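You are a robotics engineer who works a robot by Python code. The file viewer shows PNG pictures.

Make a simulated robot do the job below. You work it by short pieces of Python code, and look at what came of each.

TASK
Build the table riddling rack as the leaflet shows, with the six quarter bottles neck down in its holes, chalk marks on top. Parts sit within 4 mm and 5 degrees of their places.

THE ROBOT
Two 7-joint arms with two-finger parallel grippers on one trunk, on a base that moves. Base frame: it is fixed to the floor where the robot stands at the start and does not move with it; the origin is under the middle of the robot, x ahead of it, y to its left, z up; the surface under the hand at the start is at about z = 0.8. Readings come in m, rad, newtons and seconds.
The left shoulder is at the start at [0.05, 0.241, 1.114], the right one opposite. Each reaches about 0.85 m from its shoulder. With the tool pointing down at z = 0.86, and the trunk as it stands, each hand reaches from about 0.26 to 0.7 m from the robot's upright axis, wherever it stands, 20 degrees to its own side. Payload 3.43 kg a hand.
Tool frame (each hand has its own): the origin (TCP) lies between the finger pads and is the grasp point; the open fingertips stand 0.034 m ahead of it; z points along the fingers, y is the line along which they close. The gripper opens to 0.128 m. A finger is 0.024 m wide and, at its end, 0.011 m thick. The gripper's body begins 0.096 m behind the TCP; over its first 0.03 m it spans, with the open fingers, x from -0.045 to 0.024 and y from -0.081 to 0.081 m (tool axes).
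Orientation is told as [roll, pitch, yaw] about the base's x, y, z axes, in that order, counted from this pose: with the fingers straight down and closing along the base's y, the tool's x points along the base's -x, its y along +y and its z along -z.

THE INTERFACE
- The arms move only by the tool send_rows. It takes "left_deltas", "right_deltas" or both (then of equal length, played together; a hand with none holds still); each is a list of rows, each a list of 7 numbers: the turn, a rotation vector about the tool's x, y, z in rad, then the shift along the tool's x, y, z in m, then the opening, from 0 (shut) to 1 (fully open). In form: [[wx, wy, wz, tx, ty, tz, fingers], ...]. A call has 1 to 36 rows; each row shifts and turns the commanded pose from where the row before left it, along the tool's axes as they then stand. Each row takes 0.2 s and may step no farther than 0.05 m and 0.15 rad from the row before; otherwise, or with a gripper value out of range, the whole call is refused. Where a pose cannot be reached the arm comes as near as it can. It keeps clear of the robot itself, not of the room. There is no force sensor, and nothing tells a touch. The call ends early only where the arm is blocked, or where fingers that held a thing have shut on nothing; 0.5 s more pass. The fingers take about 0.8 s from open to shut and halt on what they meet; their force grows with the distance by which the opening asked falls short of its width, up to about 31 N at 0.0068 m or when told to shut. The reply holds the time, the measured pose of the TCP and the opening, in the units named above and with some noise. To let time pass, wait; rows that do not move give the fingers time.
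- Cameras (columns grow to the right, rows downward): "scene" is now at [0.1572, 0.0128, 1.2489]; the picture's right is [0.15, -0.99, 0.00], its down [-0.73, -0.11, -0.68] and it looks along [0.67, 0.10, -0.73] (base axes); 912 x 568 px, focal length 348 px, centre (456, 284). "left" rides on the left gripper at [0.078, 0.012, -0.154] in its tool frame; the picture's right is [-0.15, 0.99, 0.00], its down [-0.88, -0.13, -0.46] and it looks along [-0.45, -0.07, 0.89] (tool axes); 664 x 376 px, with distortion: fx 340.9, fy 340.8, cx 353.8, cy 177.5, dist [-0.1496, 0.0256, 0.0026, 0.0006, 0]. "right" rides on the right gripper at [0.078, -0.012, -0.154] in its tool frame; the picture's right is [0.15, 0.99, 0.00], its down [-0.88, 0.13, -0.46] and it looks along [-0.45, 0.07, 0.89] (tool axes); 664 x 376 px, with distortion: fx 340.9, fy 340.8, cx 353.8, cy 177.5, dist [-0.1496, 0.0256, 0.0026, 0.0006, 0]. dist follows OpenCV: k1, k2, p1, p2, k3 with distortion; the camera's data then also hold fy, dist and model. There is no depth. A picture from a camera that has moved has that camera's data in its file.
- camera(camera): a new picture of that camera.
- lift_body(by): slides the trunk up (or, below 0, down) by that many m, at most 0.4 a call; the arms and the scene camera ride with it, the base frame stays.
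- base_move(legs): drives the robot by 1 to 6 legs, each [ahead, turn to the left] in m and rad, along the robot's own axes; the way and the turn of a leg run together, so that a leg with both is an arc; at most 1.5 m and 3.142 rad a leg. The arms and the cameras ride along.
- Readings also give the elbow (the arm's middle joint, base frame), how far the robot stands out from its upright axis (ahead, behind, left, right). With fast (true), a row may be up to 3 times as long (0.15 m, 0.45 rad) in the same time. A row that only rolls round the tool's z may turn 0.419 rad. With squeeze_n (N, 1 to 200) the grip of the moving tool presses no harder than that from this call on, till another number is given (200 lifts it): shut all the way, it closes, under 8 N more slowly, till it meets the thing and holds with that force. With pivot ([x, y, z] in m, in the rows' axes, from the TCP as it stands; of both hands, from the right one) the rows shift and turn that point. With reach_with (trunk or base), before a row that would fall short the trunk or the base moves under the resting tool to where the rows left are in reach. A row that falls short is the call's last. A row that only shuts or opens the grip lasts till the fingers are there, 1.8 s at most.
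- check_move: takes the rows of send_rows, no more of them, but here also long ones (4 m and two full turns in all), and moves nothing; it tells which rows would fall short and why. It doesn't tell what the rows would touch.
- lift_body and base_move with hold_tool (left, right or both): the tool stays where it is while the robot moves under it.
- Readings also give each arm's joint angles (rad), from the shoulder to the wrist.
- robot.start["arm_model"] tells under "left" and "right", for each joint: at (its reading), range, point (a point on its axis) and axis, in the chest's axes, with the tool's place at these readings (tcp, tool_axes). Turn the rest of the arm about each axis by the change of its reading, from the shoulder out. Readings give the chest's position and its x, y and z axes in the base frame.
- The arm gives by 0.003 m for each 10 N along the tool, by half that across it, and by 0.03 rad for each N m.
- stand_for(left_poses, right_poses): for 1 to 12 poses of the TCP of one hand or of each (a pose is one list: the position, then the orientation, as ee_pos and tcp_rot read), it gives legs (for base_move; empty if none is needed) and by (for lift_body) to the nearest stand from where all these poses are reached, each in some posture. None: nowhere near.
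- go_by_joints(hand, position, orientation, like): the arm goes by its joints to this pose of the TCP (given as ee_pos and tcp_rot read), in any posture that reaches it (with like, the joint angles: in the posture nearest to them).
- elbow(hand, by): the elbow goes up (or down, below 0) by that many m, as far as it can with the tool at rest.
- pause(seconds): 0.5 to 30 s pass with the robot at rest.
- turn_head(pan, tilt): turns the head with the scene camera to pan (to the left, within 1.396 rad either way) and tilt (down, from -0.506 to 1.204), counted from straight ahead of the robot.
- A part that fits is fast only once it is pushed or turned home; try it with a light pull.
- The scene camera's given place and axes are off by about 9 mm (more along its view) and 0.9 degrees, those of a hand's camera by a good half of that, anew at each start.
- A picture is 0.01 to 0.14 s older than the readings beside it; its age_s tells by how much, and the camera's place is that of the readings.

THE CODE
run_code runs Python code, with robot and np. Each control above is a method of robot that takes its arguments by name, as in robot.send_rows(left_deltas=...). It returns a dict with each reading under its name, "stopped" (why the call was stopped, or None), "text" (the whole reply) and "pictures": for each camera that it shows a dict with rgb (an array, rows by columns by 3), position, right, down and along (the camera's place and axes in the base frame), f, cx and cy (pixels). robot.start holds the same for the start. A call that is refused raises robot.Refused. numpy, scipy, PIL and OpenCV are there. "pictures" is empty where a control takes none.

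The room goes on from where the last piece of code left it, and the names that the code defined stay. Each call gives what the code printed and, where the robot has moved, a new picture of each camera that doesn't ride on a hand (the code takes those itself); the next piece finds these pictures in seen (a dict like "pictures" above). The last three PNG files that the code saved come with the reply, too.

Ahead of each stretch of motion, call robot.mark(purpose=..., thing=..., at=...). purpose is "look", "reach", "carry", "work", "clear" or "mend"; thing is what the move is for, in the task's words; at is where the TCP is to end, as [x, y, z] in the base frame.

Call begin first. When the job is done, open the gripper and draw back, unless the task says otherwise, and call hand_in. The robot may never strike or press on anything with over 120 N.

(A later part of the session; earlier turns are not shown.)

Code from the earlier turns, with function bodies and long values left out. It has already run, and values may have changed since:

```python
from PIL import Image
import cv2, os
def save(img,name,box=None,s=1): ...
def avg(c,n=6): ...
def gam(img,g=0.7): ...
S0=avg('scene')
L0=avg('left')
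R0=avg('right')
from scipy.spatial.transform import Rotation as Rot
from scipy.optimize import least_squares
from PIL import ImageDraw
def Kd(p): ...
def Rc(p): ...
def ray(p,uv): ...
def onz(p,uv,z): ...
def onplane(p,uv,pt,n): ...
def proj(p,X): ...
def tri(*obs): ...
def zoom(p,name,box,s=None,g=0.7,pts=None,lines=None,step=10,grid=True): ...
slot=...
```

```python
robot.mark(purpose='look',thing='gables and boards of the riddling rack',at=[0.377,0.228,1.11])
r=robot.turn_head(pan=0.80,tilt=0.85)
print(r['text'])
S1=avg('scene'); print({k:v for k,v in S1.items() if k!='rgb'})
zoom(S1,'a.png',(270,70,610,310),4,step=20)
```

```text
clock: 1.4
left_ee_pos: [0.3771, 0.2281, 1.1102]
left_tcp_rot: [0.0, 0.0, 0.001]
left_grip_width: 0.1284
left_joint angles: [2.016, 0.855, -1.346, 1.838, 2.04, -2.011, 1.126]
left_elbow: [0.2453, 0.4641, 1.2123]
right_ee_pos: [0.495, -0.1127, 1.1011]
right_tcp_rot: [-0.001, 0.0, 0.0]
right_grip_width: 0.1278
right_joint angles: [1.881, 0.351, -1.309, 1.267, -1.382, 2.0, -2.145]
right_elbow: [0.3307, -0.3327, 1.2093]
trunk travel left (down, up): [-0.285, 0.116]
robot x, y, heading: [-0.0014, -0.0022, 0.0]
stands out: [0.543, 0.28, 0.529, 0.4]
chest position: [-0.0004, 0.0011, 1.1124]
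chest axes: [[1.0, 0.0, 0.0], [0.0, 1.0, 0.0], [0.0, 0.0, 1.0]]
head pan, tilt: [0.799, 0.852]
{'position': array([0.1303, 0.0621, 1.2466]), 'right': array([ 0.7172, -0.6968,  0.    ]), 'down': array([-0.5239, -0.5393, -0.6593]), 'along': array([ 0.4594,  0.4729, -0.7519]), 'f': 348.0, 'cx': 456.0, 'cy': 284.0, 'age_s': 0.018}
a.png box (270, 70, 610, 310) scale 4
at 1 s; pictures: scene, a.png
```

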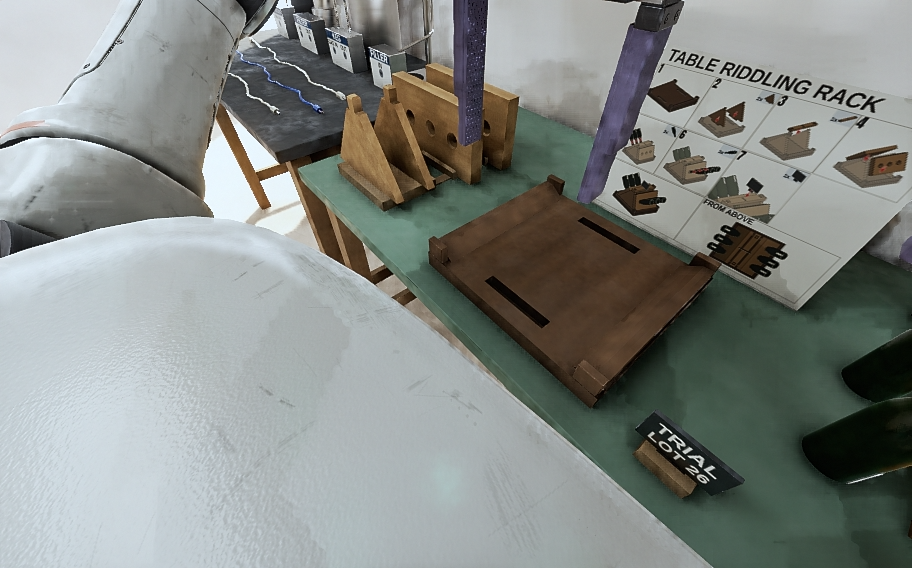

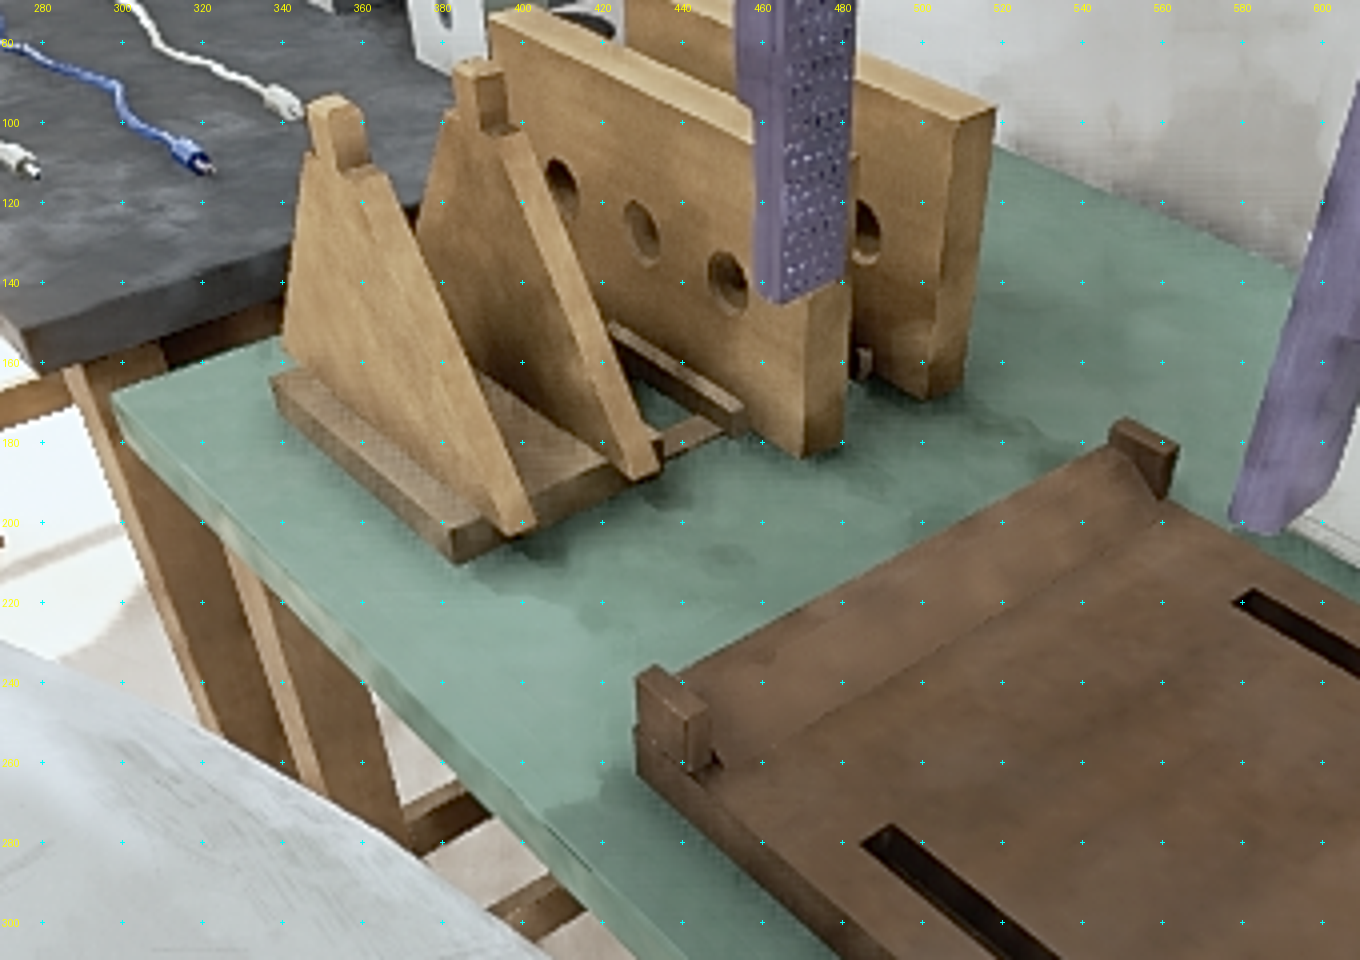

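```python
zoom(S1,'a.png',(330,55,530,220),6.5)
zoom(S1,'b.png',(420,160,760,420),4)
zoom(L0,'c.png',(560,75,664,290),5)
```

```text
a.png box (330, 55, 530, 220) scale 6.5
b.png box (420, 160, 760, 420) scale 4
c.png box (560, 75, 664, 290) scale 5
at 1 s; pictures: a.png, b.png, c.png
```

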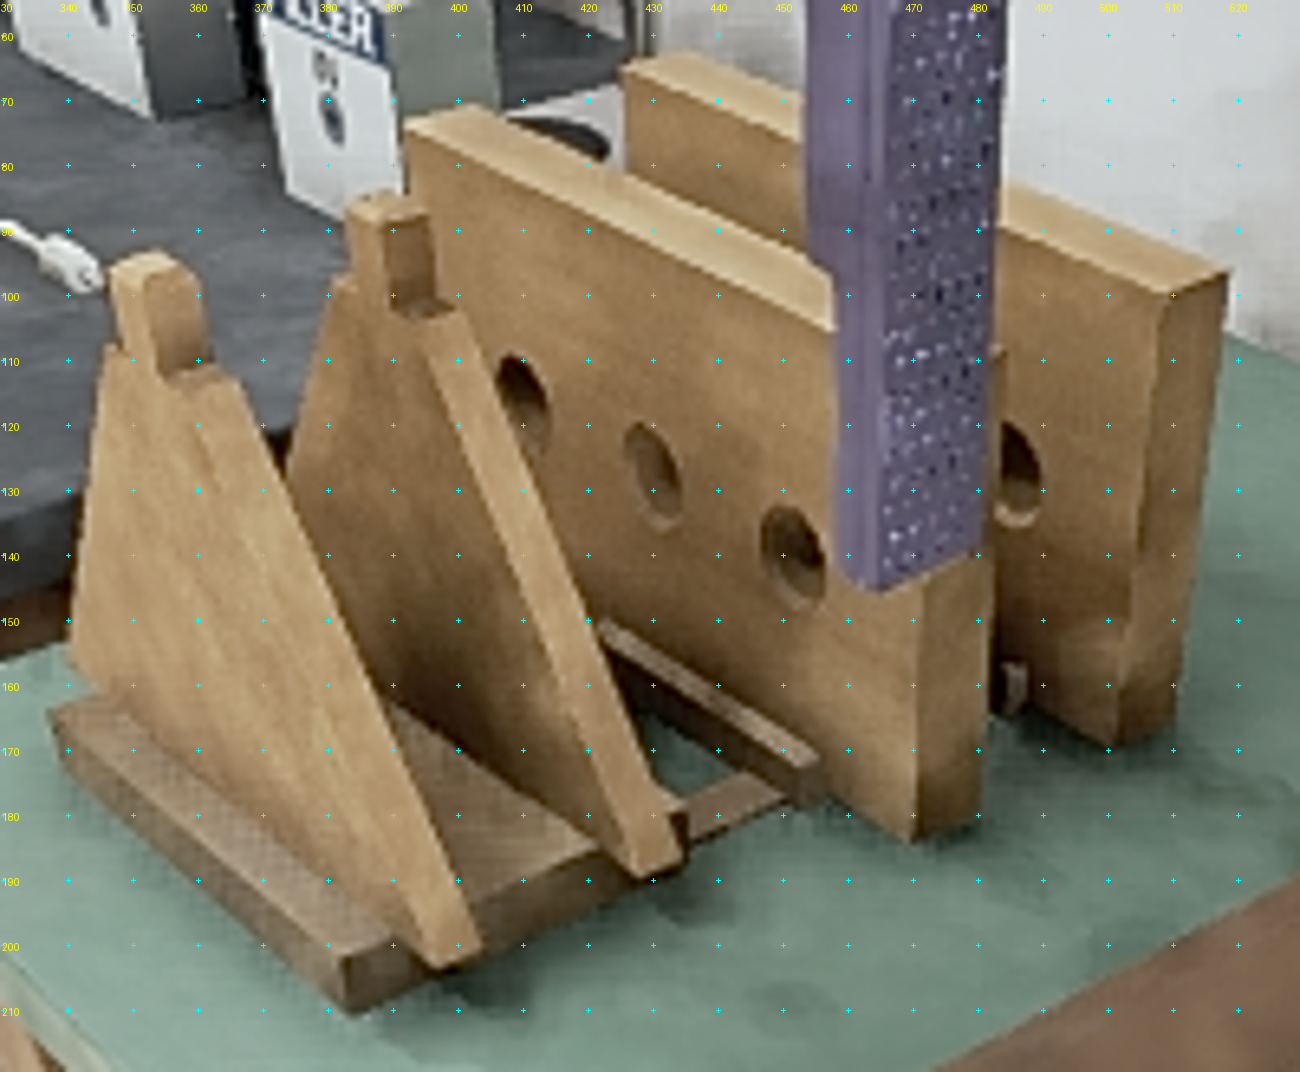

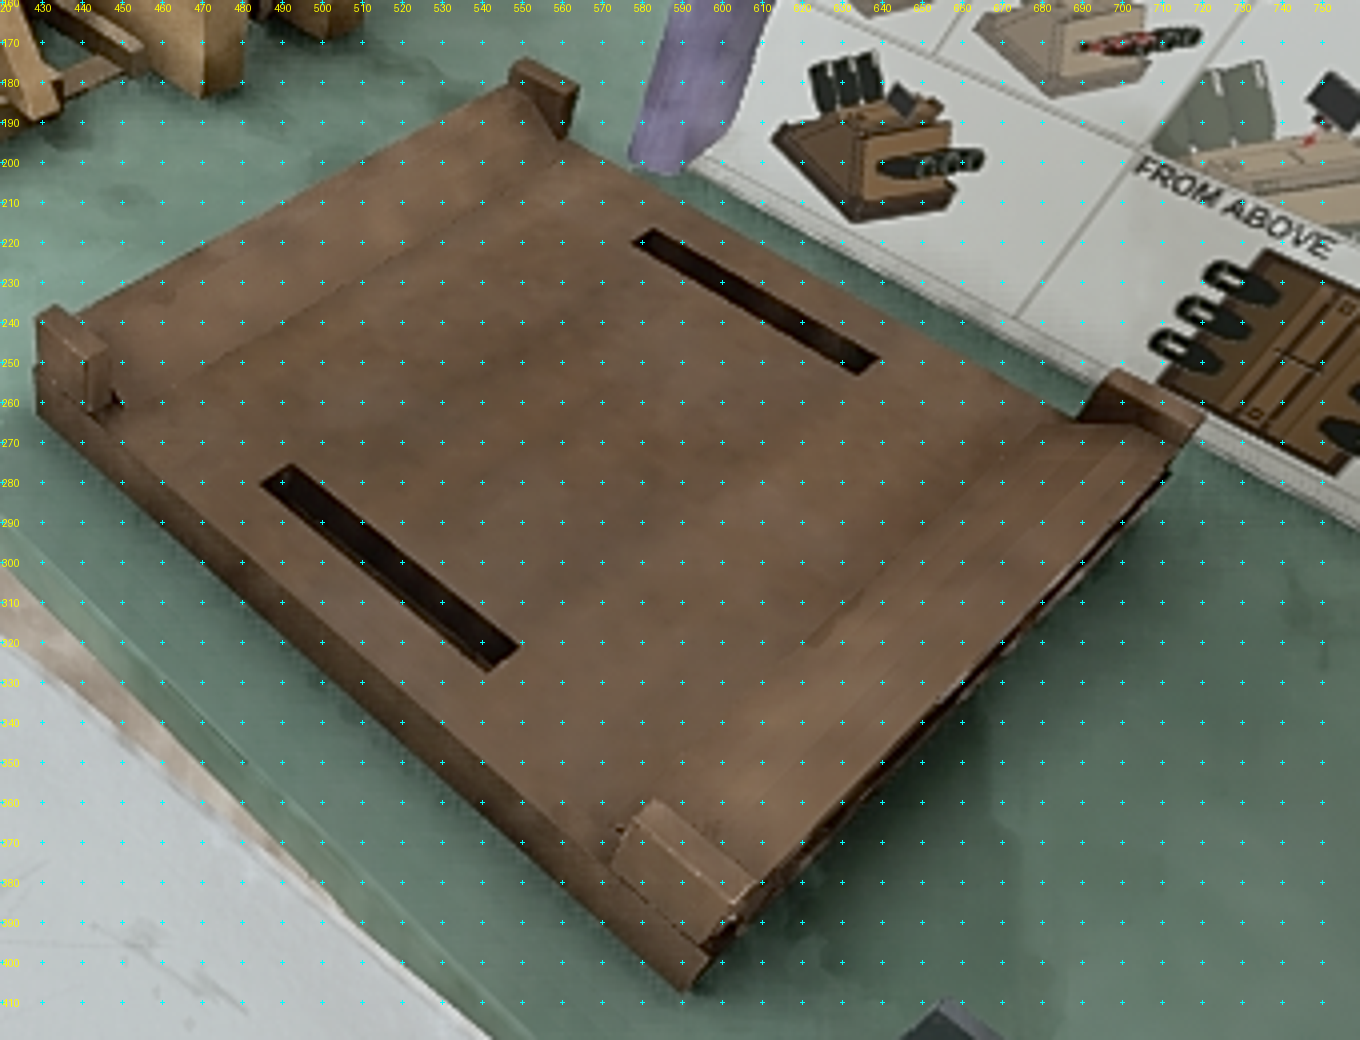

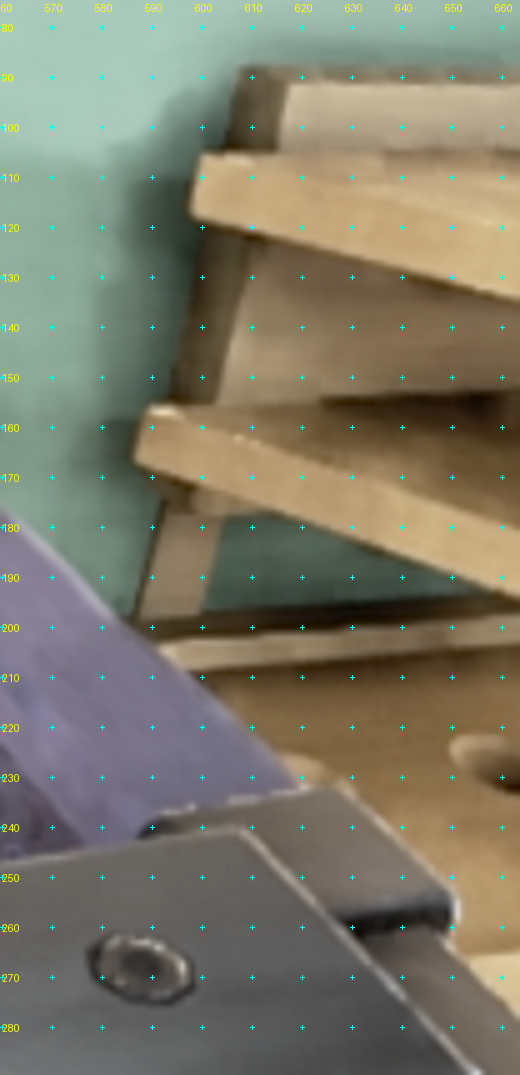

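```python
zoom(S0,'a.png',(0,110,280,320),5)
zoom(S0,'b.png',(570,95,800,355),4.2)
zoom(S0,'c.png',(470,285,840,440),3.8)
```

```text
a.png box (0, 110, 280, 320) scale 5
b.png box (570, 95, 800, 355) scale 4.2
c.png box (470, 285, 840, 440) scale 3.8
at 1 s; pictures: a.png, b.png, c.png
```

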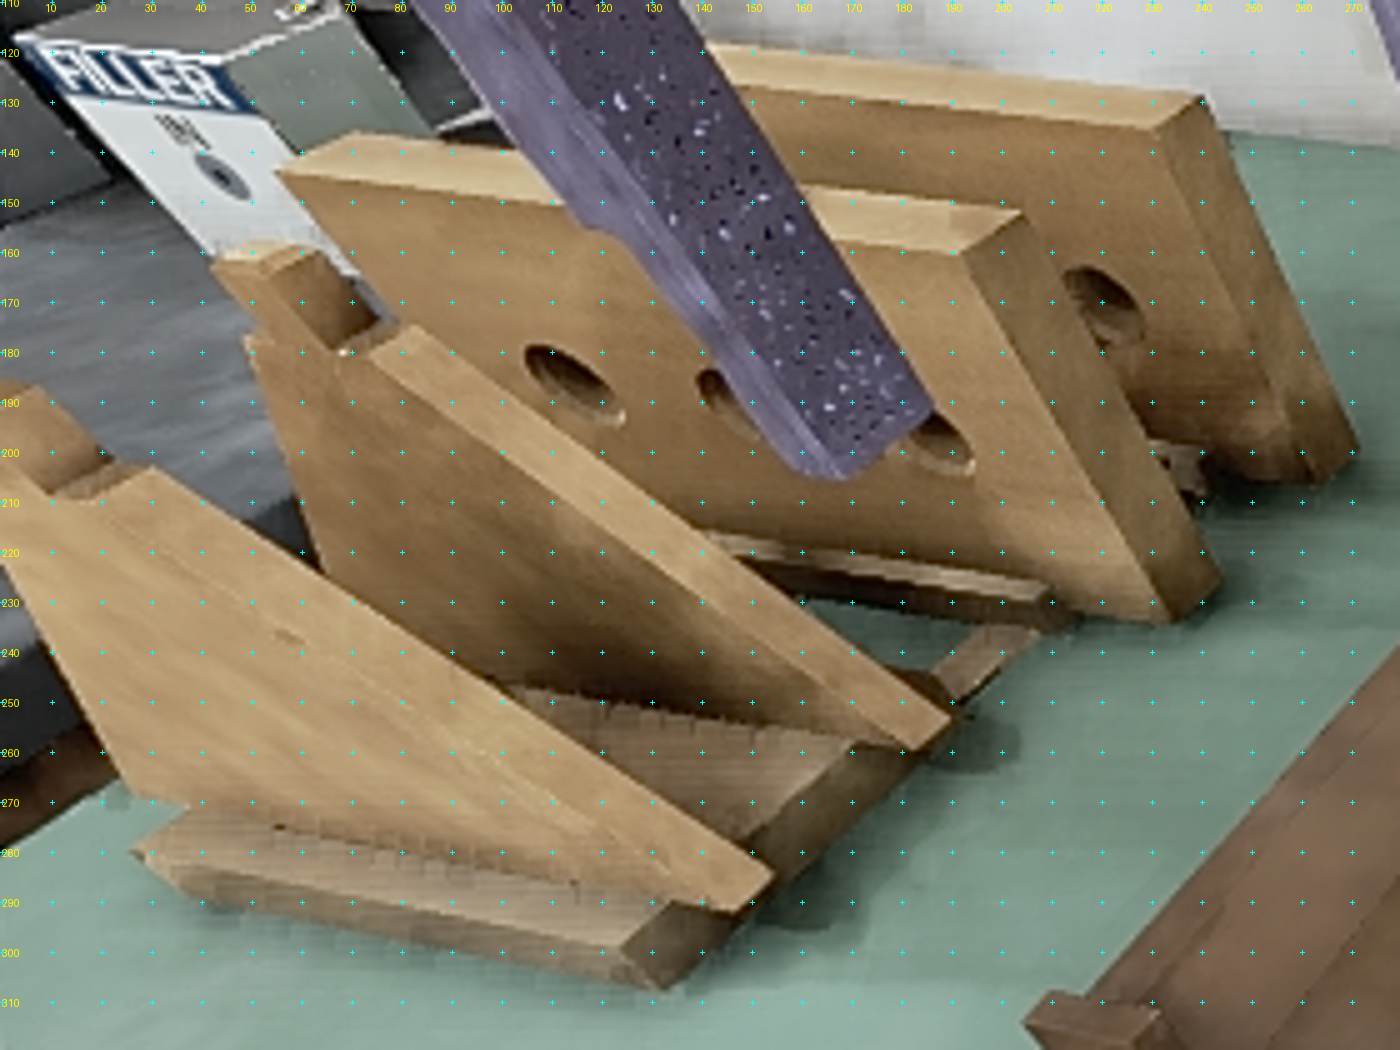

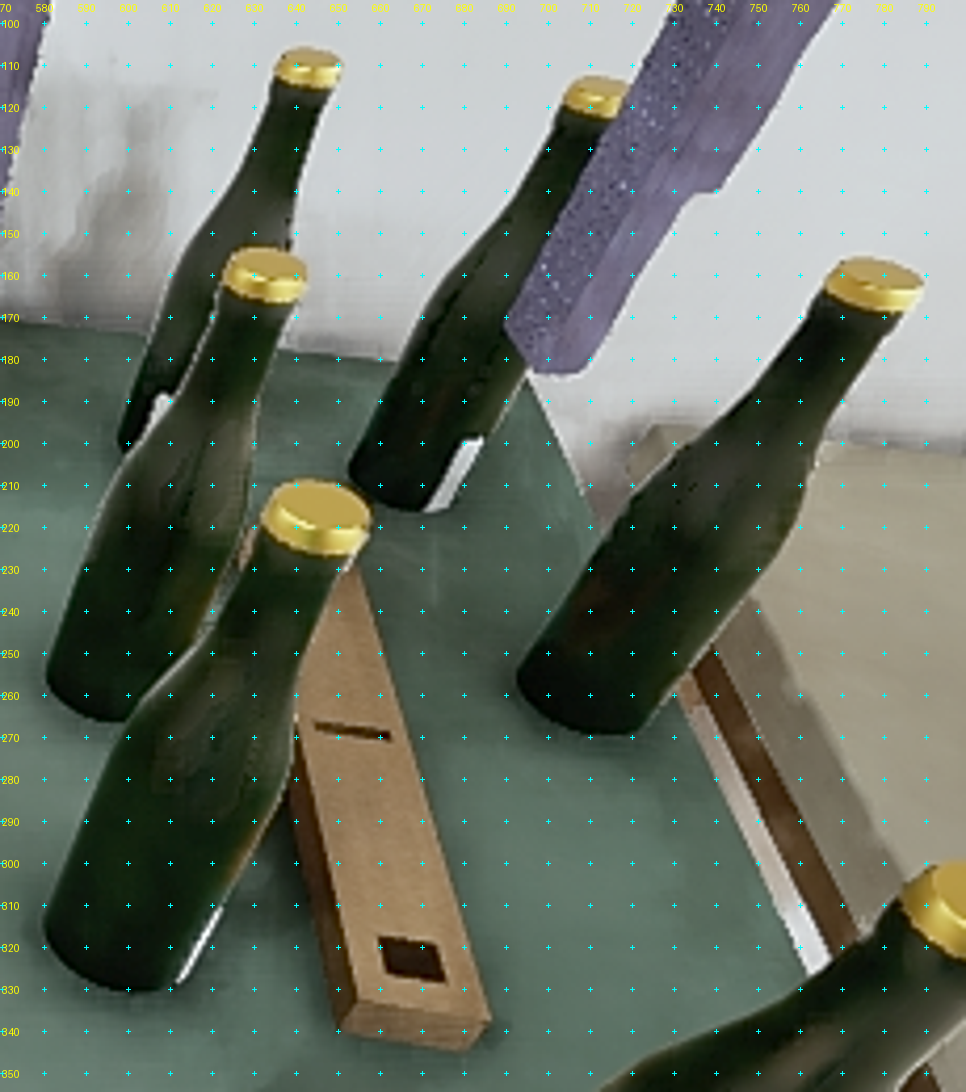

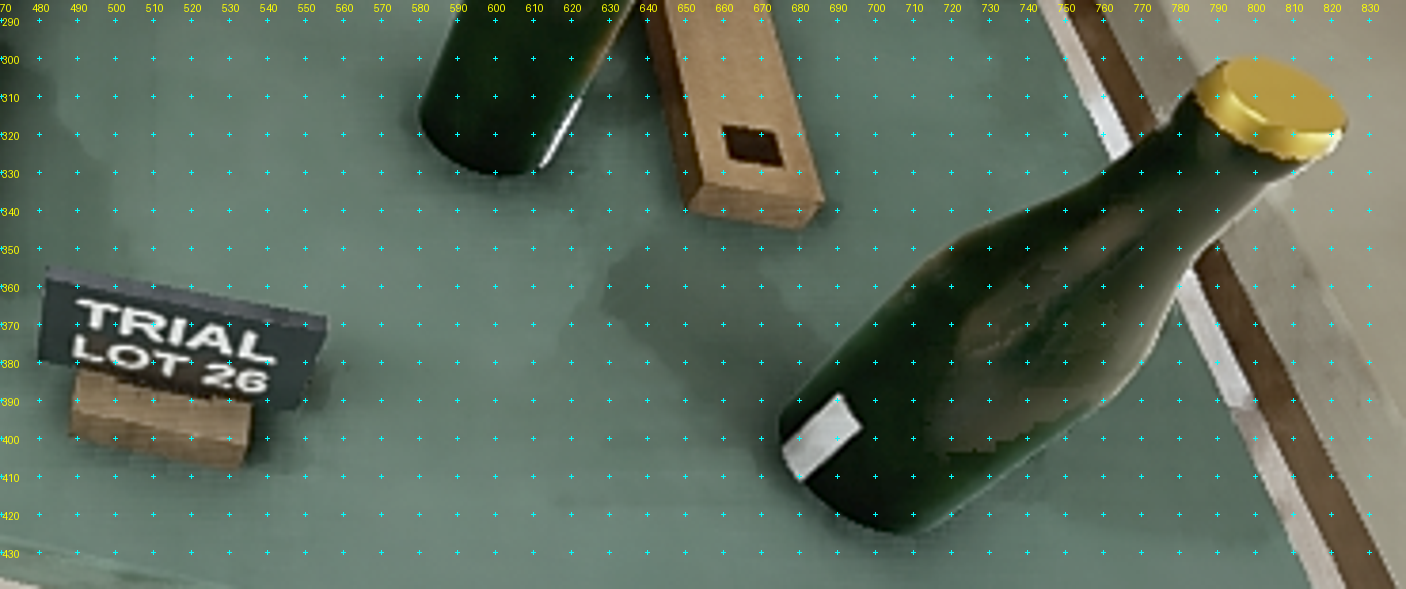

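```python
print(robot.camera(camera='scene').keys())
PR={}  # name: (prior, sigma)
V={}
def par(**kw):
    for k,(v,s) in kw.items():
        PR[k]=(v,s); V[k]=v
def par6(n,vals,sp,sr):
    for i in range(6): par(**{f'{n}{i}':(vals[i],(sp if i<3 else sr))})
g6=lambda v,n:np.array([v[f'{n}{i}'] for i in range(6)])
par6('m_scene',[0]*6,0.006,0.01);par6('m_left',[0]*6,0.0035,0.006);par6('m_right',[0]*6,0.0035,0.006)
PIC={}
def reg(name,p,cam,rd=None,sp=0.001,sr=0.0015):
    p['name']=name;p['cam']=cam;p['rd']=rd;p['R']=Rc(p);PIC[name]=p; par6('p_'+name+'_',[0]*6,sp,sr)
def rv(w): return cv2.Rodrigues(np.array(w,float))[0]
def cor(p,v=None):
    v=v or V
    m=g6(v,'m_'+p['cam']); e=g6(v,'p_'+p['name']+'_')
    R=rv(e[3:])@p['R']@rv(m[3:]); q=dict(p)
    q['position']=p['position']+p['R']@m[:3]+e[:3]; q['right'],q['down'],q['along']=R.T; q['Rc']=R
    return q
def fproj(q,X):
    c=(np.atleast_2d(X)-q['position'])@q['Rc']; x=c[:,0]/c[:,2];y=c[:,1]/c[:,2]
    if 'dist' in q:
        k1,k2,p1,p2,k3=q['dist'];r2=x*x+y*y;k=1+k1*r2+k2*r2*r2
        x,y=x*k+2*p1*x*y+p2*(r2+2*x*x),y*k+p1*(r2+2*y*y)+2*p2*x*y
    return np.c_[q['f']*x+q['cx'],q.get('fy',q['f'])*y+q['cy']]
OBS=[]
def ob(p,f,uv,s=0.5,tag=''): OBS.append((p['name'],f,np.array(uv,float),s,tag))
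EXTRA=[]
def solve(free=None,obs=None,show=1.2):
    obs=obs if obs is not None else OBS
    ks=[k for k in PR if (free is None or any(k.startswith(f) for f in free))]
    s=np.array([PR[k][1] for k in ks]);x0=np.array([PR[k][0] for k in ks])
    names={o[0] for o in obs}
    def res(x,out=False):
        v=dict(V);v.update(zip(ks,x0+x*s));C={n:cor(PIC[n],v) for n in names};r=[x];rep=[]
        for n,f,uv,sg,tag in obs:
            X=f(v);u=fproj(C[n],X)
            if len(u)==1: e=u[0]-uv
            else:  # distance of pixels to the projected polyline
                pts=np.atleast_2d(uv);a=u[:-1];d=u[1:]-a;L=np.linalg.norm(d,axis=1)
                t=np.clip(((pts[:,None]-a)*d).sum(2)/L**2,0,1);i=np.argmin(np.linalg.norm(a+t[...,None]*d-pts[:,None],axis=2),1)
                w=pts-a[i];e=(d[i,0]*w[:,1]-d[i,1]*w[:,0])/L[i]
            r.append(e/sg);rep.append((n,tag,uv,e))
        for f in EXTRA: r.append(np.atleast_1d(f(v)))
        return rep if out else np.concatenate(r)
    o=least_squares(res,(np.array([V[k] for k in ks])-x0)/s,loss='soft_l1',f_scale=2.5,max_nfev=25,x_scale='jac',ftol=1e-5)
    V.update(zip(ks,x0+o.x*s))
    global SD
    SD=dict(zip(ks,np.sqrt(np.diag(np.linalg.inv(o.jac.T@o.jac)))*s))
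    rep=res(o.x,True);print('rms',np.sqrt(np.mean(np.concatenate([e for *_,e in rep])**2)))
    for n,tag,uv,e in rep:
        if np.abs(e).max()>show: print('  big',n,tag,uv if uv.ndim==1 else uv[0],e.round(1) if len(e)<7 else (e.mean().round(1),np.abs(e).max().round(1)))
def pv(*pre):
    for f in pre: print('  '.join(f"{k}={V[k]:.4f}({SD.get(k,0)*1000:.1f})" for k in V if k.startswith(f)))
def Rz(a): c,s=np.cos(a),np.sin(a);return np.array([[c,-s,0],[s,c,0],[0,0,1.]])
def Rx(a): c,s=np.cos(a),np.sin(a);return np.array([[1.,0,0],[0,c,-s],[0,s,c]])
def Ry(a): c,s=np.cos(a),np.sin(a);return np.array([[c,0,s],[0,1.,0],[-s,0,c]])
def flat(n,x,y,a): par(**{n+'_x':(x,.05),n+'_y':(y,.05),n+'_a':(a,.3)})
def F(n,expr):
    c=compile(expr,'e','eval')
    def f(v):
        P=np.array(eval(c,{'np':np},v),float)
        if P.ndim==2 and len(P)==2: P=np.linspace(P[0],P[1],12)
        return P@Rz(v[n+'_a']).T+np.array([v[n+'_x'],v[n+'_y'],v['zt']])
    return f
def O(p,n,d,s=0.5):
    for e,uv in d.items(): ob(p,F(n,e),uv,s,n+':'+e)
reg('S0',S0,'scene',robot.start);reg('L0',L0,'left',robot.start);reg('R0',R0,'right',robot.start);reg('S1',S1,'scene',r)
par(zt=(0.8,.02),bh=(.024,.01),bsl=(.06,.01),bsw=(.009,.005),bsx=(.122,.01),bw=(.173,.02),bl=(.16,.02),bpi=(.147,.02),bpo=(.16,.02),bpy=(.135,.02),bpY=(.168,.02),bph=(.055,.02))
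flat('B',.55,.228,-.07)
sl=lambda n,a,b:f"({n}bsx{a}bsw,{b}bsl,bh)"
nm={'nNL':sl('-','-','+'),'nFL':sl('-','+','+'),'nFR':sl('-','+','-'),'nNR':sl('-','-','-'),'fNL':sl('+','-','+'),'fFL':sl('+','+','+'),'fFR':sl('+','+','-'),'fNR':sl('+','-','-')}
for k,o in slot.items():
    for p,uv in o: O(p,'B',{nm[k]:uv},0.4)
O(S1,'B',{nm['nNL']:(484.3,280.2),nm['nFL']:(492,275.2),nm['nFR']:(549.3,321.2),nm['nNR']:(541.7,327.5),nm['fNL']:(577.2,219.8),nm['fFL']:(582.7,216.2),nm['fFR']:(639.5,248.7),nm['fNR']:(634,253.2)},.4)
O(S1,'B',{'(-bl,bw,0)':(428.5,262.7),'(-bl,-bw,0)':(591,407.3),'(-bl,-bw,bh)':(597,399),'(-bl,bw,bh)':(427.7,251.7),'(-bpo,bpY,bph)':(428.3,238.3),'(-bpi,bpY,bph)':(433.2,235.5),'(-bpi,bpy,bph)':(446,245.5),'(-bpo,bpy,bph)':(440.7,248.5),'(-bpi,-bpy,bph)':(583,358.8),'(-bpi,-bpY,bph)':(608,379.2),'(-bpo,-bpY,bph)':(602.5,385.5),'(bpo,bpY,bph)':(551,173.7),'(bpo,bpy,bph)':(564.2,181),'(bpo,-bpy,bph)':(698.8,251.2),'(bpo,-bpY,bph)':(721,263.5),'(bpi,-bpy,bh)':(688.3,264.3)},.7)
O(S0,'B',{'(-bl,bw,0)':(223,338),'(-bl,-bw,0)':(442,383.7),'(-bl,-bw,bh)':(441.7,373.3),'(-bl,bw,bh)':(212.7,327),'(-bpo,bpY,bph)':(204.2,314),'(-bpi,bpY,bph)':(209.5,307.5),'(-bpi,bpy,bph)':(231.3,311.3),'(-bpo,bpy,bph)':(226,318),'(-bpi,-bpy,bph)':(413,347.3),'(-bpi,-bpY,bph)':(440,352.7),'(bpo,-bpy,bph)':(461.5,213.3),'(bpo,-bpY,bph)':(480.3,215.5),'(bpi,-bpy,bh)':(460.6,226.4)},.7)
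O(L0,'B',{'(-bpi,bpy,bph)':(477.8,95),'(-bpi,bpY,bph)':(506,93.7),'(-bpo,bpY,bph)':(506.5,84),'(-bpi,-bpy,bph)':(259.7,107.7),'(-bpi,-bpY,bph)':(232,110),'(-bl,bw,0)':(492,74.7)},.7)
O(R0,'B',{'(bpo,-bpy,bph)':(465.5,238.5),'(bpo,-bpY,bph)':(442.3,234.7),'(bpo,bpY,bph)':(624.3,265.5),'(-bpi,-bpy,bph)':(556.5,23.5),'(-bpi,-bpY,bph)':(524.5,15.3)},1)
par(rl=(.148,.02),rw=(.022,.01),rt=(.018,.01),rhx=(.009,.005),rhy=(.009,.005),rsx=(.122,.01),rsl=(.013,.01))
flat('Rg',.62,-.25,-.1)
O(S0,'Rg',{'(-rl,rw,0)':(650,339.7),'(-rl,rw,rt)':(654.7,332),'(-rl,-rw,rt)':(686.5,337.3),'(-rl,-rw,0)':(681,344.8),'(-rsx-rhx,rhy,rt)':(661.3,326.3),'(-rsx+rhx,rhy,rt)':(659.3,317),'(-rsx+rhx,-rhy,rt)':(673,319.3),'(-rsx-rhx,-rhy,rt)':(675.7,328.6),'(0,rsl,rt)':(644.3,267.3),'(0,-rsl,rt)':(662.3,269.7)})
O(R0,'Rg',{'(-rsx-rhx,rhy,rt)':(244.6,68.8),'(-rsx+rhx,rhy,rt)':(243.5,83),'(-rsx+rhx,-rhy,rt)':(229,80.5),'(-rsx-rhx,-rhy,rt)':(229.8,66.8),'(rsx-rhx,rhy,rt)':(233.6,225.2),'(rsx+rhx,rhy,rt)':(233.3,233.6),'(rsx+rhx,-rhy,rt)':(221.4,231.6),'(rsx-rhx,-rhy,rt)':(221.7,223.4),'(rl,-rw,rt)':(214.2,238),'(rl,rw,rt)':(241,242.6)})
O(L0,'Rg',{'(-rl,rw,0)':(100,188.7),'(-rl,rw,rt)':(93,195),'(-rl,-rw,rt)':(73,195.7),'(-rsx-rhx,rhy,rt)':(90.3,201.7),'(-rsx+rhx,rhy,rt)':(94.7,210.5),'(-rsx+rhx,-rhy,rt)':(85.5,210.6),'(-rsx-rhx,-rhy,rt)':(81.5,202),'(0,rsl,rt)':(121.3,261),'(0,-rsl,rt)':(108.3,260.6)})
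par(gt=(.008,.003),gw=(.11,.02),gv=(.02,.01),gh=(.15,.03),gz=(.02,.01),gn=(.025,.01),gnw=(.008,.003))
flat('G1',.47,.67,0);flat('G2',.55,.67,0)
O(S1,'G1',{'(-gt,-gw,gz)':(396.5,204),'(gt,-gw,gz)':(404,200.7),'(-gt,gw,gz)':(340,156.3),'(-gt,gv,gz+gh)':(345.8,108),'(gt,-gv,gz+gh)':(365.8,112.5),'(-gt,-gv,gz+gh)':(358.5,114.7)},.7)
O(S1,'G2',{'(-gt,-gw,gz)':(427.7,189.7),'(gt,-gw,gz)':(434.7,186.7),'(-gt,gv,gz+gh)':(381,97.3),'(gt,-gv,gz+gh)':(400.8,102),'(-gt,-gv,gz+gh)':(394,104)},.7)
O(S0,'G1',{'(-gt,-gw,gz)':(146.5,292),'(gt,-gw,gz)':(154.5,284.3),'(-gt,gw,gz)':(26.5,268.3),'(gt,-gv,gz+gh)':(30,202.6),'(-gt,-gv,gz+gh)':(19.5,209.3)},.7)
O(S0,'G2',{'(-gt,-gw,gz)':(182.5,259.6),'(gt,-gw,gz)':(189.7,253.2),'(-gt,gv,gz+gh)':(48,177),'(gt,-gv,gz+gh)':(83,174.3),'(-gt,-gv,gz+gh)':(73.5,180)},.7)
O(L0,'G1',{'(-gt,-gw,gz)':(599.5,105.3),'(gt,-gw,gz)':(597.3,117.3)},.7)
O(L0,'G2',{'(-gt,-gw,gz)':(588.7,155.8),'(gt,-gw,gz)':(586,166.7)},.7)
par(dl=(.145,.02),dt=(.015,.01),dh=(.17,.03),ds=(.075,.02),dz=(.09,.03),dr=(.016,.005))
flat('D1',.65,.68,0);flat('D2',.75,.68,0)
O(S1,'D1',{'(-dt,-dl,0)':(470,184.3),'(dt,-dl,0)':(480.3,180),'(-dt,dl,dh)':(391.5,73),'(dt,dl,dh)':(402,70.3),'(-dt,ds,dz)':(410,116.7),'(-dt,0,dz)':(430,127.8),'(-dt,-ds,dz)':(451.5,140.3)},.7)
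O(S1,'D2',{'(-dt,-dl,0)':(501,169.5),'(dt,-dl,0)':(510,165.5),'(-dt,dl,dh)':(425.2,65),'(dt,dl,dh)':(435,62.6),'(-dt,-dl,dh)':(508.7,99.8),'(dt,-dl,dh)':(518.5,96.3),'(-dt,-ds,dz)':(485.2,127.4)},.7)
O(S0,'D1',{'(-dt,-dl,0)':(233.5,234.3),'(dt,-dl,0)':(244.3,225.2),'(-dt,dl,dh)':(54.7,143.8),'(dt,dl,dh)':(70.3,135.8),'(-dt,-dl,dh)':(191.5,160.5),'(dt,-dl,dh)':(204,151.6),'(-dt,ds,dz)':(114.7,186.5)},.7)
O(S0,'D2',{'(-dt,-dl,0)':(263,206.3),'(dt,-dl,0)':(271.5,199),'(-dt,-dl,dh)':(230.5,135.6),'(dt,-dl,dh)':(240.5,128.3)},.7)
par(ch=(.2,.03))
flat('T1',.39,-.28,0);flat('T2',.53,-.17,0);flat('T3',.68,-.18,0);flat('T4',.7,-.39,0);flat('T5',.86,-.36,0);flat('T6',.88,-.25,0)
O(S0,'T1',{'(0,0,ch)':(807.5,310)},.7);O(S0,'T2',{'(0,0,ch)':(645.7,214.5)},.7);O(S0,'T3',{'(0,0,ch)':(633.3,157.2)},.7);O(S0,'T4',{'(0,0,ch)':(779,159.2)},.7);O(S0,'T5',{'(0,0,ch)':(712.7,114.7)},.7);O(S0,'T6',{'(0,0,ch)':(643.5,107.8)},.7)
O(R0,'T2',{'(0,0,ch)':(288,143.3)},.7);O(L0,'T2',{'(0,0,ch)':(62.5,280.3)},.8);O(L0,'T3',{'(0,0,ch)':(17.7,361.3)},1)
import time;t=time.time();solve();print(time.time()-t)
pv('zt','m_s','m_l','m_r','b','B','r','Rg','g','G','d','D','ch','T')
```

```text
dict_keys(['stopped', 'text', 'taken', 'pictures'])
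rms 5.160140207056454
  big S1 B:(bpi,-bpy,bh) [688.3 264.3] [-2.5  3.3]
  big S0 B:(bpi,-bpy,bh) [460.6 226.4] [-0.   3.3]
  big R0 B:(-bpi,-bpY,bph) [524.5  15.3] [ 4.3 -1.5]
  big S0 G1:(-gt,-gv,gz+gh) [ 19.5 209.3] [-1.5  0.4]
  big L0 T3:(0,0,ch) [ 17.7 361.3] [91.2 -4. ]
6.455689191818237
zt=0.7996(4.6)
m_scene0=-0.0016(1.9)  m_scene1=0.0065(2.4)  m_scene2=-0.0034(2.3)  m_scene3=0.0099(1.9)  m_scene4=0.0026(3.1)  m_scene5=0.0009(3.1)
m_left0=-0.0018(2.6)  m_left1=0.0002(2.3)  m_left2=-0.0034(2.5)  m_left3=0.0008(3.0)  m_left4=-0.0008(2.8)  m_left5=-0.0047(3.6)
m_right0=-0.0004(2.5)  m_right1=-0.0001(2.5)  m_right2=0.0027(2.6)  m_right3=-0.0016(2.8)  m_right4=0.0002(3.2)  m_right5=0.0035(3.6)
bh=0.0291(0.9)  bsl=0.0601(0.5)  bsw=0.0087(0.2)  bsx=0.1221(1.0)  bw=0.1747(1.5)  bl=0.1595(1.4)  bpi=0.1476(1.3)  bpo=0.1589(1.4)  bpy=0.1354(1.2)  bpY=0.1712(1.5)  bph=0.0599(1.0)
B_x=0.5489(3.5)  B_y=0.2276(2.8)  B_a=-0.0757(3.8)
rl=0.1456(1.4)  rw=0.0223(0.3)  rt=0.0187(0.7)  rhx=0.0089(0.2)  rhy=0.0098(0.2)  rsx=0.1226(1.2)  rsl=0.0150(0.5)
Rg_x=0.6388(4.4)  Rg_y=-0.2702(3.6)  Rg_a=-0.0658(4.3)
gt=0.0085(0.3)  gw=0.1248(1.6)  gv=0.0241(0.7)  gh=0.1448(1.5)  gz=0.0222(2.1)  gn=0.0250(10.0)  gnw=0.0080(3.0)
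G1_x=0.4752(4.1)  G1_y=0.6949(6.8)  G1_a=-0.0808(6.5)  G2_x=0.5551(4.7)  G2_y=0.6891(6.8)  G2_a=-0.0816(8.9)
dl=0.1456(1.9)  dt=0.0155(0.4)  dh=0.1597(1.5)  ds=0.0808(1.5)  dz=0.0798(1.2)  dr=0.0160(5.0)
D1_x=0.6680(5.3)  D1_y=0.6849(6.6)  D1_a=-0.0778(7.0)  D2_x=0.7682(6.1)  D2_y=0.6769(6.7)  D2_a=-0.0751(8.9)
ch=0.2024(2.2)
T1_x=0.3929(2.9)  T1_y=-0.2740(3.5)  T1_a=-0.0000(300.0)  T2_x=0.5250(3.3)  T2_y=-0.1621(2.7)  T2_a=0.0000(300.0)  T3_x=0.6744(5.2)  T3_y=-0.1786(3.5)  T3_a=-0.0000(300.0)  T4_x=0.6973(5.8)  T4_y=-0.3877(5.0)  T4_a=0.0000(300.0)  T5_x=0.8601(7.6)  T5_y=-0.3508(5.1)  T5_a=-0.0000(300.0)  T6_x=0.8759(7.7)  T6_y=-0.2347(4.3)  T6_a=0.0000(300.0)
at 1 s; pictures: none, as the robot has not moved
```

```python
def drop(name,tag):
    OBS[:]=[o for o in OBS if not ((name is None or o[0]==name) and o[4].startswith(tag))]
drop('L0','T3');drop(None,'B:(bpi,-bpy,bh)');drop('R0','B:(-bpi,-bpY,bph)')
O(L0,'T4',{'(0,0,ch)':(17.7,361.3)},1)
robot.mark(purpose='look',thing='room between robot and table',at=[0.377,0.228,1.11])
r=robot.turn_head(pan=0.0,tilt=1.2)
S2=avg('scene');reg('S2',S2,'scene',r); print({k:S2[k] for k in ['position','right','down','along']})
c=cor(S0)
for uv in [(185,450),(232,456),(595,556),(650,567)]: print('leg',onz(c,uv,0))
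for uv in [(0,322),(440,412),(847,512),(695,183),(250,136),(570,171)]: print('edge',onz(c,uv,0.8))
print(onz(cor(S1),(297,168),.8))
for a,b in [((353,203),(592,200)),((542,228),(797,310)),((355,49),(665,42))]: print('leaf',onz(c,a,.8),tri((c,a),(cor(S1),b)))
```

```text
{'position': array([0.1305, 0.0001, 1.2206]), 'right': array([ 0.0015, -1.    ,  0.    ]), 'down': array([-0.9321, -0.0014, -0.3621]), 'along': array([ 0.3621,  0.0005, -0.9321])}
leg [0.4158 0.9795 0.    ]
leg [0.4209 0.8106 0.    ]
leg [ 0.3217 -0.3621  0.    ]
leg [ 0.3186 -0.511   0.    ]
edge [0.38   0.7826 0.8   ]
edge [0.3362 0.0611 0.8   ]
edge [ 0.29  -0.399  0.8  ]
edge [ 0.9874 -0.4556  0.8   ]
edge [1.074  0.7596 0.8   ]
edge [ 1.0023 -0.1581  0.8   ]
[0.3897 0.8842 0.8   ]
leaf [0.7838 0.34   0.8   ] (array([0.554 , 0.2218, 0.9593]), [array([0.4, 1.7]), array([ 0.5, -1.7])])
leaf [ 0.7527 -0.0813  0.8   ] (array([ 0.7543, -0.081 ,  0.8   ]), [array([-0.2, -0.5]), array([-0.1,  0.7])])
leaf [2.054  0.7842 0.8   ] (array([0.9711, 0.3461, 1.0548]), [array([-0.1, -0.2]), array([-0.1,  0.2])])
at 3 s; pictures: scene
```

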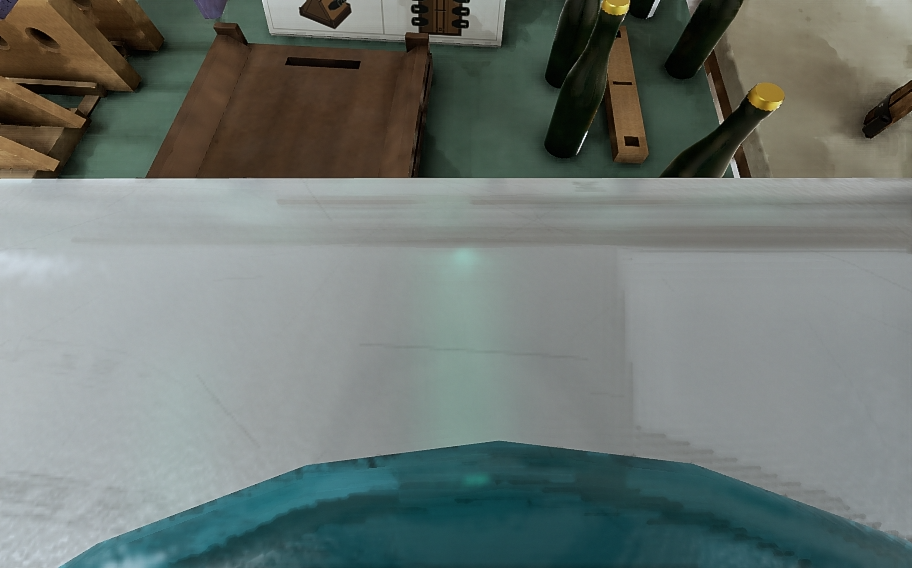

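```python
AM={h:{k:np.array(v,float) for k,v in robot.start['arm_model'][h].items()} for h in ['left','right']}
RD0=np.diag([-1.,1,-1])
def T4(R,p):
    T=np.eye(4);T[:3,:3]=R;T[:3,3]=p;return T
inv=np.linalg.inv
def tf(T,P): return np.asarray(P,float)@T[:3,:3].T+T[:3,3]
def rpy2R(a): return Rot.from_euler('xyz',a).as_matrix()@RD0
def R2rpy(R): return Rot.from_matrix(R@RD0.T).as_euler('xyz')
def logR(R): return cv2.Rodrigues(np.ascontiguousarray(R))[0][:,0]
def fk(h,q):
    m=AM[h];R=np.eye(3);t=np.zeros(3);P=[];A=[]
    for i in range(7):
        P.append(R@m['point'][i]+t);A.append(R@m['axis'][i])
        Q=rv(m['axis'][i]/np.linalg.norm(m['axis'][i])*(q[i]-m['at'][i]))
        t=t+R@(m['point'][i]-Q@m['point'][i]);R=R@Q
    return T4(R@m['tool_axes'].T,R@m['tcp']+t),np.array(P),np.array(A)
def ik(h,T,q0,n=40,k=0.03):
    m=AM[h];lo,hi=m['range'].T;q=np.clip(np.array(q0,float),lo,hi);mid=(lo+hi)/2;hw=(hi-lo)/2
    for it in range(n):
        C,P,A=fk(h,q);e=np.r_[T[:3,3]-C[:3,3],.25*logR(T[:3,:3]@C[:3,:3].T)]
        if np.linalg.norm(e)<3e-4 and it>2: break
        J=np.r_[np.cross(A,C[:3,3]-P).T,.25*A.T]
        u=(q-mid)/hw;g=-k*u**5*3 if it<n-8 else 0*u
        w=np.ones(7)
        for _ in range(2):
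            Jw=J*w;Ji=Jw.T@inv(Jw@Jw.T+1e-4*np.eye(6));dq=Ji@e+w*(g-Ji@(Jw@g))
            b=((q>=hi-1e-6)&(dq>0))|((q<=lo+1e-6)&(dq<0))
            if not b.any():break
            w[b]=0
        dq*=min(1,.4/max(1e-9,np.abs(dq).max()));q=np.clip(q+dq,lo,hi)
    return q,np.linalg.norm(e)
def marg(h,q):
    lo,hi=AM[h]['range'].T;return np.minimum(q-lo,hi-q)
def chest(rd): return T4(np.array(rd['chest axes']).T,rd['chest position'])
def tool(rd,h): return T4(rpy2R(rd[h+'_tcp_rot']),rd[h+'_ee_pos'])
def stand(x,y,a,z): return T4(Rz(a),[x,y,z])
def interp(A,B,t): return T4(A[:3,:3]@rv(t*logR(A[:3,:3].T@B[:3,:3])),A[:3,3]*(1-t)+B[:3,3]*t)
def track(h,q,Ts,C,verbose=True):
    out=[]
    for T in Ts:
        A=fk(h,q)[0];B=inv(C)@T
        n=int(max(np.linalg.norm(A[:3,3]-B[:3,3])/.04,np.linalg.norm(logR(A[:3,:3].T@B[:3,:3]))/.15))+1;em=0
        for i in range(1,n+1):
            q,e=ik(h,interp(A,B,i/n),q,n=20);em=max(em,e)
        out.append((q,em,e))
        if verbose: print(T[:3,3].round(3),'q',q.round(2),'err',round(em,4),round(e,4),'marg',marg(h,q).min().round(2),marg(h,q).argmin(),'elbow',tf(C,fk(h,q)[1][3]).round(2))
    return out
def Pz(p,yaw,pre=np.eye(3)): return T4(Rz(yaw)@RD0@pre,p)
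def Tobj(n,v=None):
    v=v or V;return T4(Rz(v[n+'_a']),[v[n+'_x'],v[n+'_y'],v['zt']])
solve(free=['T','ch','b','B','m_','zt'])
D=np.radians
qL=np.array(r['left_joint angles']);qR=np.array(r['right_joint angles'])
TB=Tobj('B')
for st in [(.1,.38,-.076,1.22),(.12,.42,-.3,1.2)]:
  C=stand(*st)
  for yw in [90,-90]:
    print(st,yw)
    g=lambda z:Pz([0,0,z],D(yw))
    track('left',qL,[Tobj('G1')@g(.15),TB@T4(np.eye(3),[.122,0,0])@g(.16),Tobj('G2')@g(.15),TB@T4(np.eye(3),[-.122,0,0])@g(.16),Tobj('D1')@g(.14),Tobj('D2')@g(.14)],C)
```

```text
rms 0.3310975508941324
  big S0 G1:(-gt,-gv,gz+gh) [ 19.5 209.3] [-1.5  0.4]
(0.1, 0.38, -0.076, 1.22) 90
[0.475 0.695 0.95 ] q [ 1.66  1.38 -1.79  2.18  1.51 -1.45  2.36] err 0.0 0.0 marg 0.34 3 elbow [0.27 0.91 1.22]
[0.671 0.218 0.96 ] q [ 1.53 -0.32 -1.59  0.43  1.56 -1.52  2.39] err 0.1232 0.1232 marg 0.08 1 elbow [0.45 0.48 1.21]
[0.555 0.689 0.95 ] q [ 1.52  1.17 -1.62  1.87  1.52 -1.49  2.26] err 0.0 0.0 marg 0.52 5 elbow [0.33 0.88 1.21]
[0.427 0.237 0.96 ] q [ 1.01 -0.22 -1.13  1.52  0.95 -2.01  3.  ] err 0.0189 0.0182 marg 0.0 5 elbow [0.42 0.51 1.07]
[0.668 0.685 0.94 ] q [ 1.27  0.83 -1.22  1.32  1.35 -1.64  2.01] err 0.0001 0.0 marg 0.37 5 elbow [0.4  0.82 1.16]
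[0.768 0.677 0.94 ] q [ 1.44  0.38 -1.29  0.43  1.31 -1.55  1.61] err 0.0002 0.0002 marg 0.4 3 elbow [0.47 0.69 1.19]
(0.1, 0.38, -0.076, 1.22) -90
[0.475 0.695 0.95 ] q [ 1.55  1.38 -1.68  2.18  1.5  -1.47 -0.78] err 0.0 0.0 marg 0.34 3 elbow [0.27 0.91 1.22]
[0.671 0.218 0.96 ] q [ 1.52 -0.32 -1.57  0.43  1.53 -1.52 -0.75] err 0.1234 0.1234 marg 0.08 1 elbow [0.45 0.48 1.21]
[0.555 0.689 0.95 ] q [ 1.51  1.17 -1.61  1.87  1.52 -1.49 -0.88] err 0.0 0.0 marg 0.52 5 elbow [0.33 0.88 1.21]
[0.427 0.237 0.96 ] q [ 1.56 -0.13 -1.63  1.57  1.56 -1.51  0.13] err 0.0 0.0 marg 0.27 1 elbow [0.47 0.53 1.21]
[0.668 0.685 0.94 ] q [ 1.54  0.86 -1.66  1.32  1.58 -1.45 -1.11] err 0.0 0.0 marg 0.55 5 elbow [0.4  0.82 1.21]
[0.768 0.677 0.94 ] q [ 1.5   0.39 -1.61  0.43  1.6  -1.49 -1.53] err 0.0002 0.0002 marg 0.39 3 elbow [0.47 0.69 1.2 ]
(0.12, 0.42, -0.3, 1.2) 90
[0.475 0.695 0.95 ] q [ 1.7   1.74 -1.75  2.45  1.52 -1.55  2.51] err 0.0001 0.0001 marg 0.06 3 elbow [0.3  0.94 1.19]
[0.671 0.218 0.96 ] q [ 1.58 -0.22 -1.64  0.51  1.63 -1.55  2.52] err 0.0001 0.0001 marg 0.18 1 elbow [0.5  0.47 1.2 ]
[0.555 0.689 0.95 ] q [ 1.61  1.52 -1.66  2.17  1.54 -1.53  2.43] err 0.0 0.0 marg 0.35 3 elbow [0.36 0.92 1.2 ]
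[0.427 0.237 0.96 ] q [ 0.99 -0.13 -1.02  1.55  0.94 -2.01  3.  ] err 0.0619 0.0588 marg 0.0 5 elbow [0.47 0.5  1.04]
[0.668 0.685 0.94 ] q [ 1.09  1.21 -1.04  1.7   1.42 -1.67  2.23] err 0.0029 0.0 marg 0.34 5 elbow [0.43 0.87 1.15]
[0.768 0.677 0.94 ] q [ 1.26  0.91 -1.12  1.17  1.32 -1.68  1.99] err 0.0 0.0 marg 0.32 5 elbow [0.5  0.8  1.15]
(0.12, 0.42, -0.3, 1.2) -90
[0.475 0.695 0.95 ] q [ 1.58  1.73 -1.64  2.45  1.52 -1.53 -0.63] err 0.0 0.0 marg 0.06 3 elbow [0.3  0.94 1.2 ]
[0.671 0.218 0.96 ] q [ 1.57 -0.21 -1.6   0.52  1.59 -1.56 -0.62] err 0.0001 0.0001 marg 0.19 1 elbow [0.5  0.47 1.2 ]
[0.555 0.689 0.95 ] q [ 1.57  1.52 -1.62  2.17  1.54 -1.53 -0.71] err 0.0 0.0 marg 0.35 3 elbow [0.36 0.92 1.2 ]
[0.427 0.237 0.96 ] q [ 1.62 -0.02 -1.63  1.66  1.61 -1.51  0.33] err 0.0 0.0 marg 0.38 1 elbow [0.53 0.52 1.21]
[0.668 0.685 0.94 ] q [ 1.6   1.25 -1.68  1.7   1.57 -1.49 -0.89] err 0.0 0.0 marg 0.52 5 elbow [0.44 0.88 1.2 ]
[0.768 0.677 0.94 ] q [ 1.56  0.95 -1.64  1.17  1.6  -1.5  -1.13] err 0.0 0.0 marg 0.51 5 elbow [0.5  0.81 1.2 ]
at 3 s; pictures: none, as the robot has not moved
```

```python
LAST={'rd':r}
def snap(name,cam,n=4):
    p=avg(cam,n);reg(name,p,cam,{k:v for k,v in LAST['rd'].items() if k!='pictures'});globals()[name]=p;return p
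def did(r,quiet=False):
    LAST['rd']=r
    if r['stopped']: print('STOPPED',r['stopped'])
    if not quiet:
        for h in ['left','right']: print(h,r[h+'_ee_pos'],r[h+'_tcp_rot'],r[h+'_grip_width'],r[h+'_joint angles'],'elb',r[h+'_elbow'])
        print('t',r['clock'],'robot',r['robot x, y, heading'],'chest',r['chest position'])
    return r
robot.mark(purpose='reach',thing='gable of the riddling rack',at=[0.50,0.32,1.2])
did(robot.turn_head(pan=0.35,tilt=0.76),True)
did(robot.lift_body(by=0.09))
snap('S3','scene');snap('L3','left');snap('R3','right')
r=did(robot.base_move(legs=[[0,1.05],[0.10,0],[0.07,-1.126]]))
print(r['text'])
snap('S4','scene');snap('L4','left');snap('R4','right')
save(S3,'a.png')
save(np.concatenate([np.concatenate([L3['rgb'],R3['rgb']],1),np.concatenate([L4['rgb'],R4['rgb']],1)]),'b.png')
```

```text
left [0.3763, 0.2291, 1.2014] [0.0, 0.0, 0.001] 0.1284 [2.016, 0.855, -1.347, 1.838, 2.04, -2.009, 1.126] elb [0.2453, 0.462, 1.3025]
right [0.4966, -0.1134, 1.1912] [-0.001, 0.0, -0.002] 0.1278 [1.876, 0.351, -1.306, 1.269, -1.388, 2.002, -2.143] elb [0.3303, -0.3307, 1.3]
t 5.9 robot [-0.0014, -0.0022, 0.0] chest [0.0005, -0.0015, 1.2039]
left [0.5024, 0.3192, 1.2005] [0.0, 0.001, -0.068] 0.1284 [2.014, 0.853, -1.346, 1.836, 2.039, -2.011, 1.124] elb [0.3873, 0.56, 1.3009]
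right [0.5962, -0.0279, 1.1922] [0.003, -0.001, -0.072] 0.1278 [1.876, 0.351, -1.306, 1.267, -1.388, 2.002, -2.145] elb [0.4157, -0.2337, 1.298]
t 12.5 robot [0.1059, 0.1156, -0.07] chest [0.1097, 0.1185, 1.2044]
clock: 12.5
left_ee_pos: [0.5024, 0.3192, 1.2005]
left_tcp_rot: [0.0, 0.001, -0.068]
left_grip_width: 0.1284
left_joint angles: [2.014, 0.853, -1.346, 1.836, 2.039, -2.011, 1.124]
left_elbow: [0.3873, 0.56, 1.3009]
right_ee_pos: [0.5962, -0.0279, 1.1922]
right_tcp_rot: [0.003, -0.001, -0.072]
right_grip_width: 0.1278
right_joint angles: [1.876, 0.351, -1.306, 1.267, -1.388, 2.002, -2.145]
right_elbow: [0.4157, -0.2337, 1.298]
trunk travel left (down, up): [-0.375, 0.026]
robot x, y, heading: [0.1059, 0.1156, -0.07]
stands out: [0.543, 0.28, 0.529, 0.399]
chest position: [0.1097, 0.1185, 1.2044]
chest axes: [[0.9975, -0.0705, 0.0001], [0.0705, 0.9975, -0.0002], [-0.0001, 0.0002, 1.0]]
head pan, tilt: [0.351, 0.757]
at 13 s; pictures: scene, a.png, b.png
```

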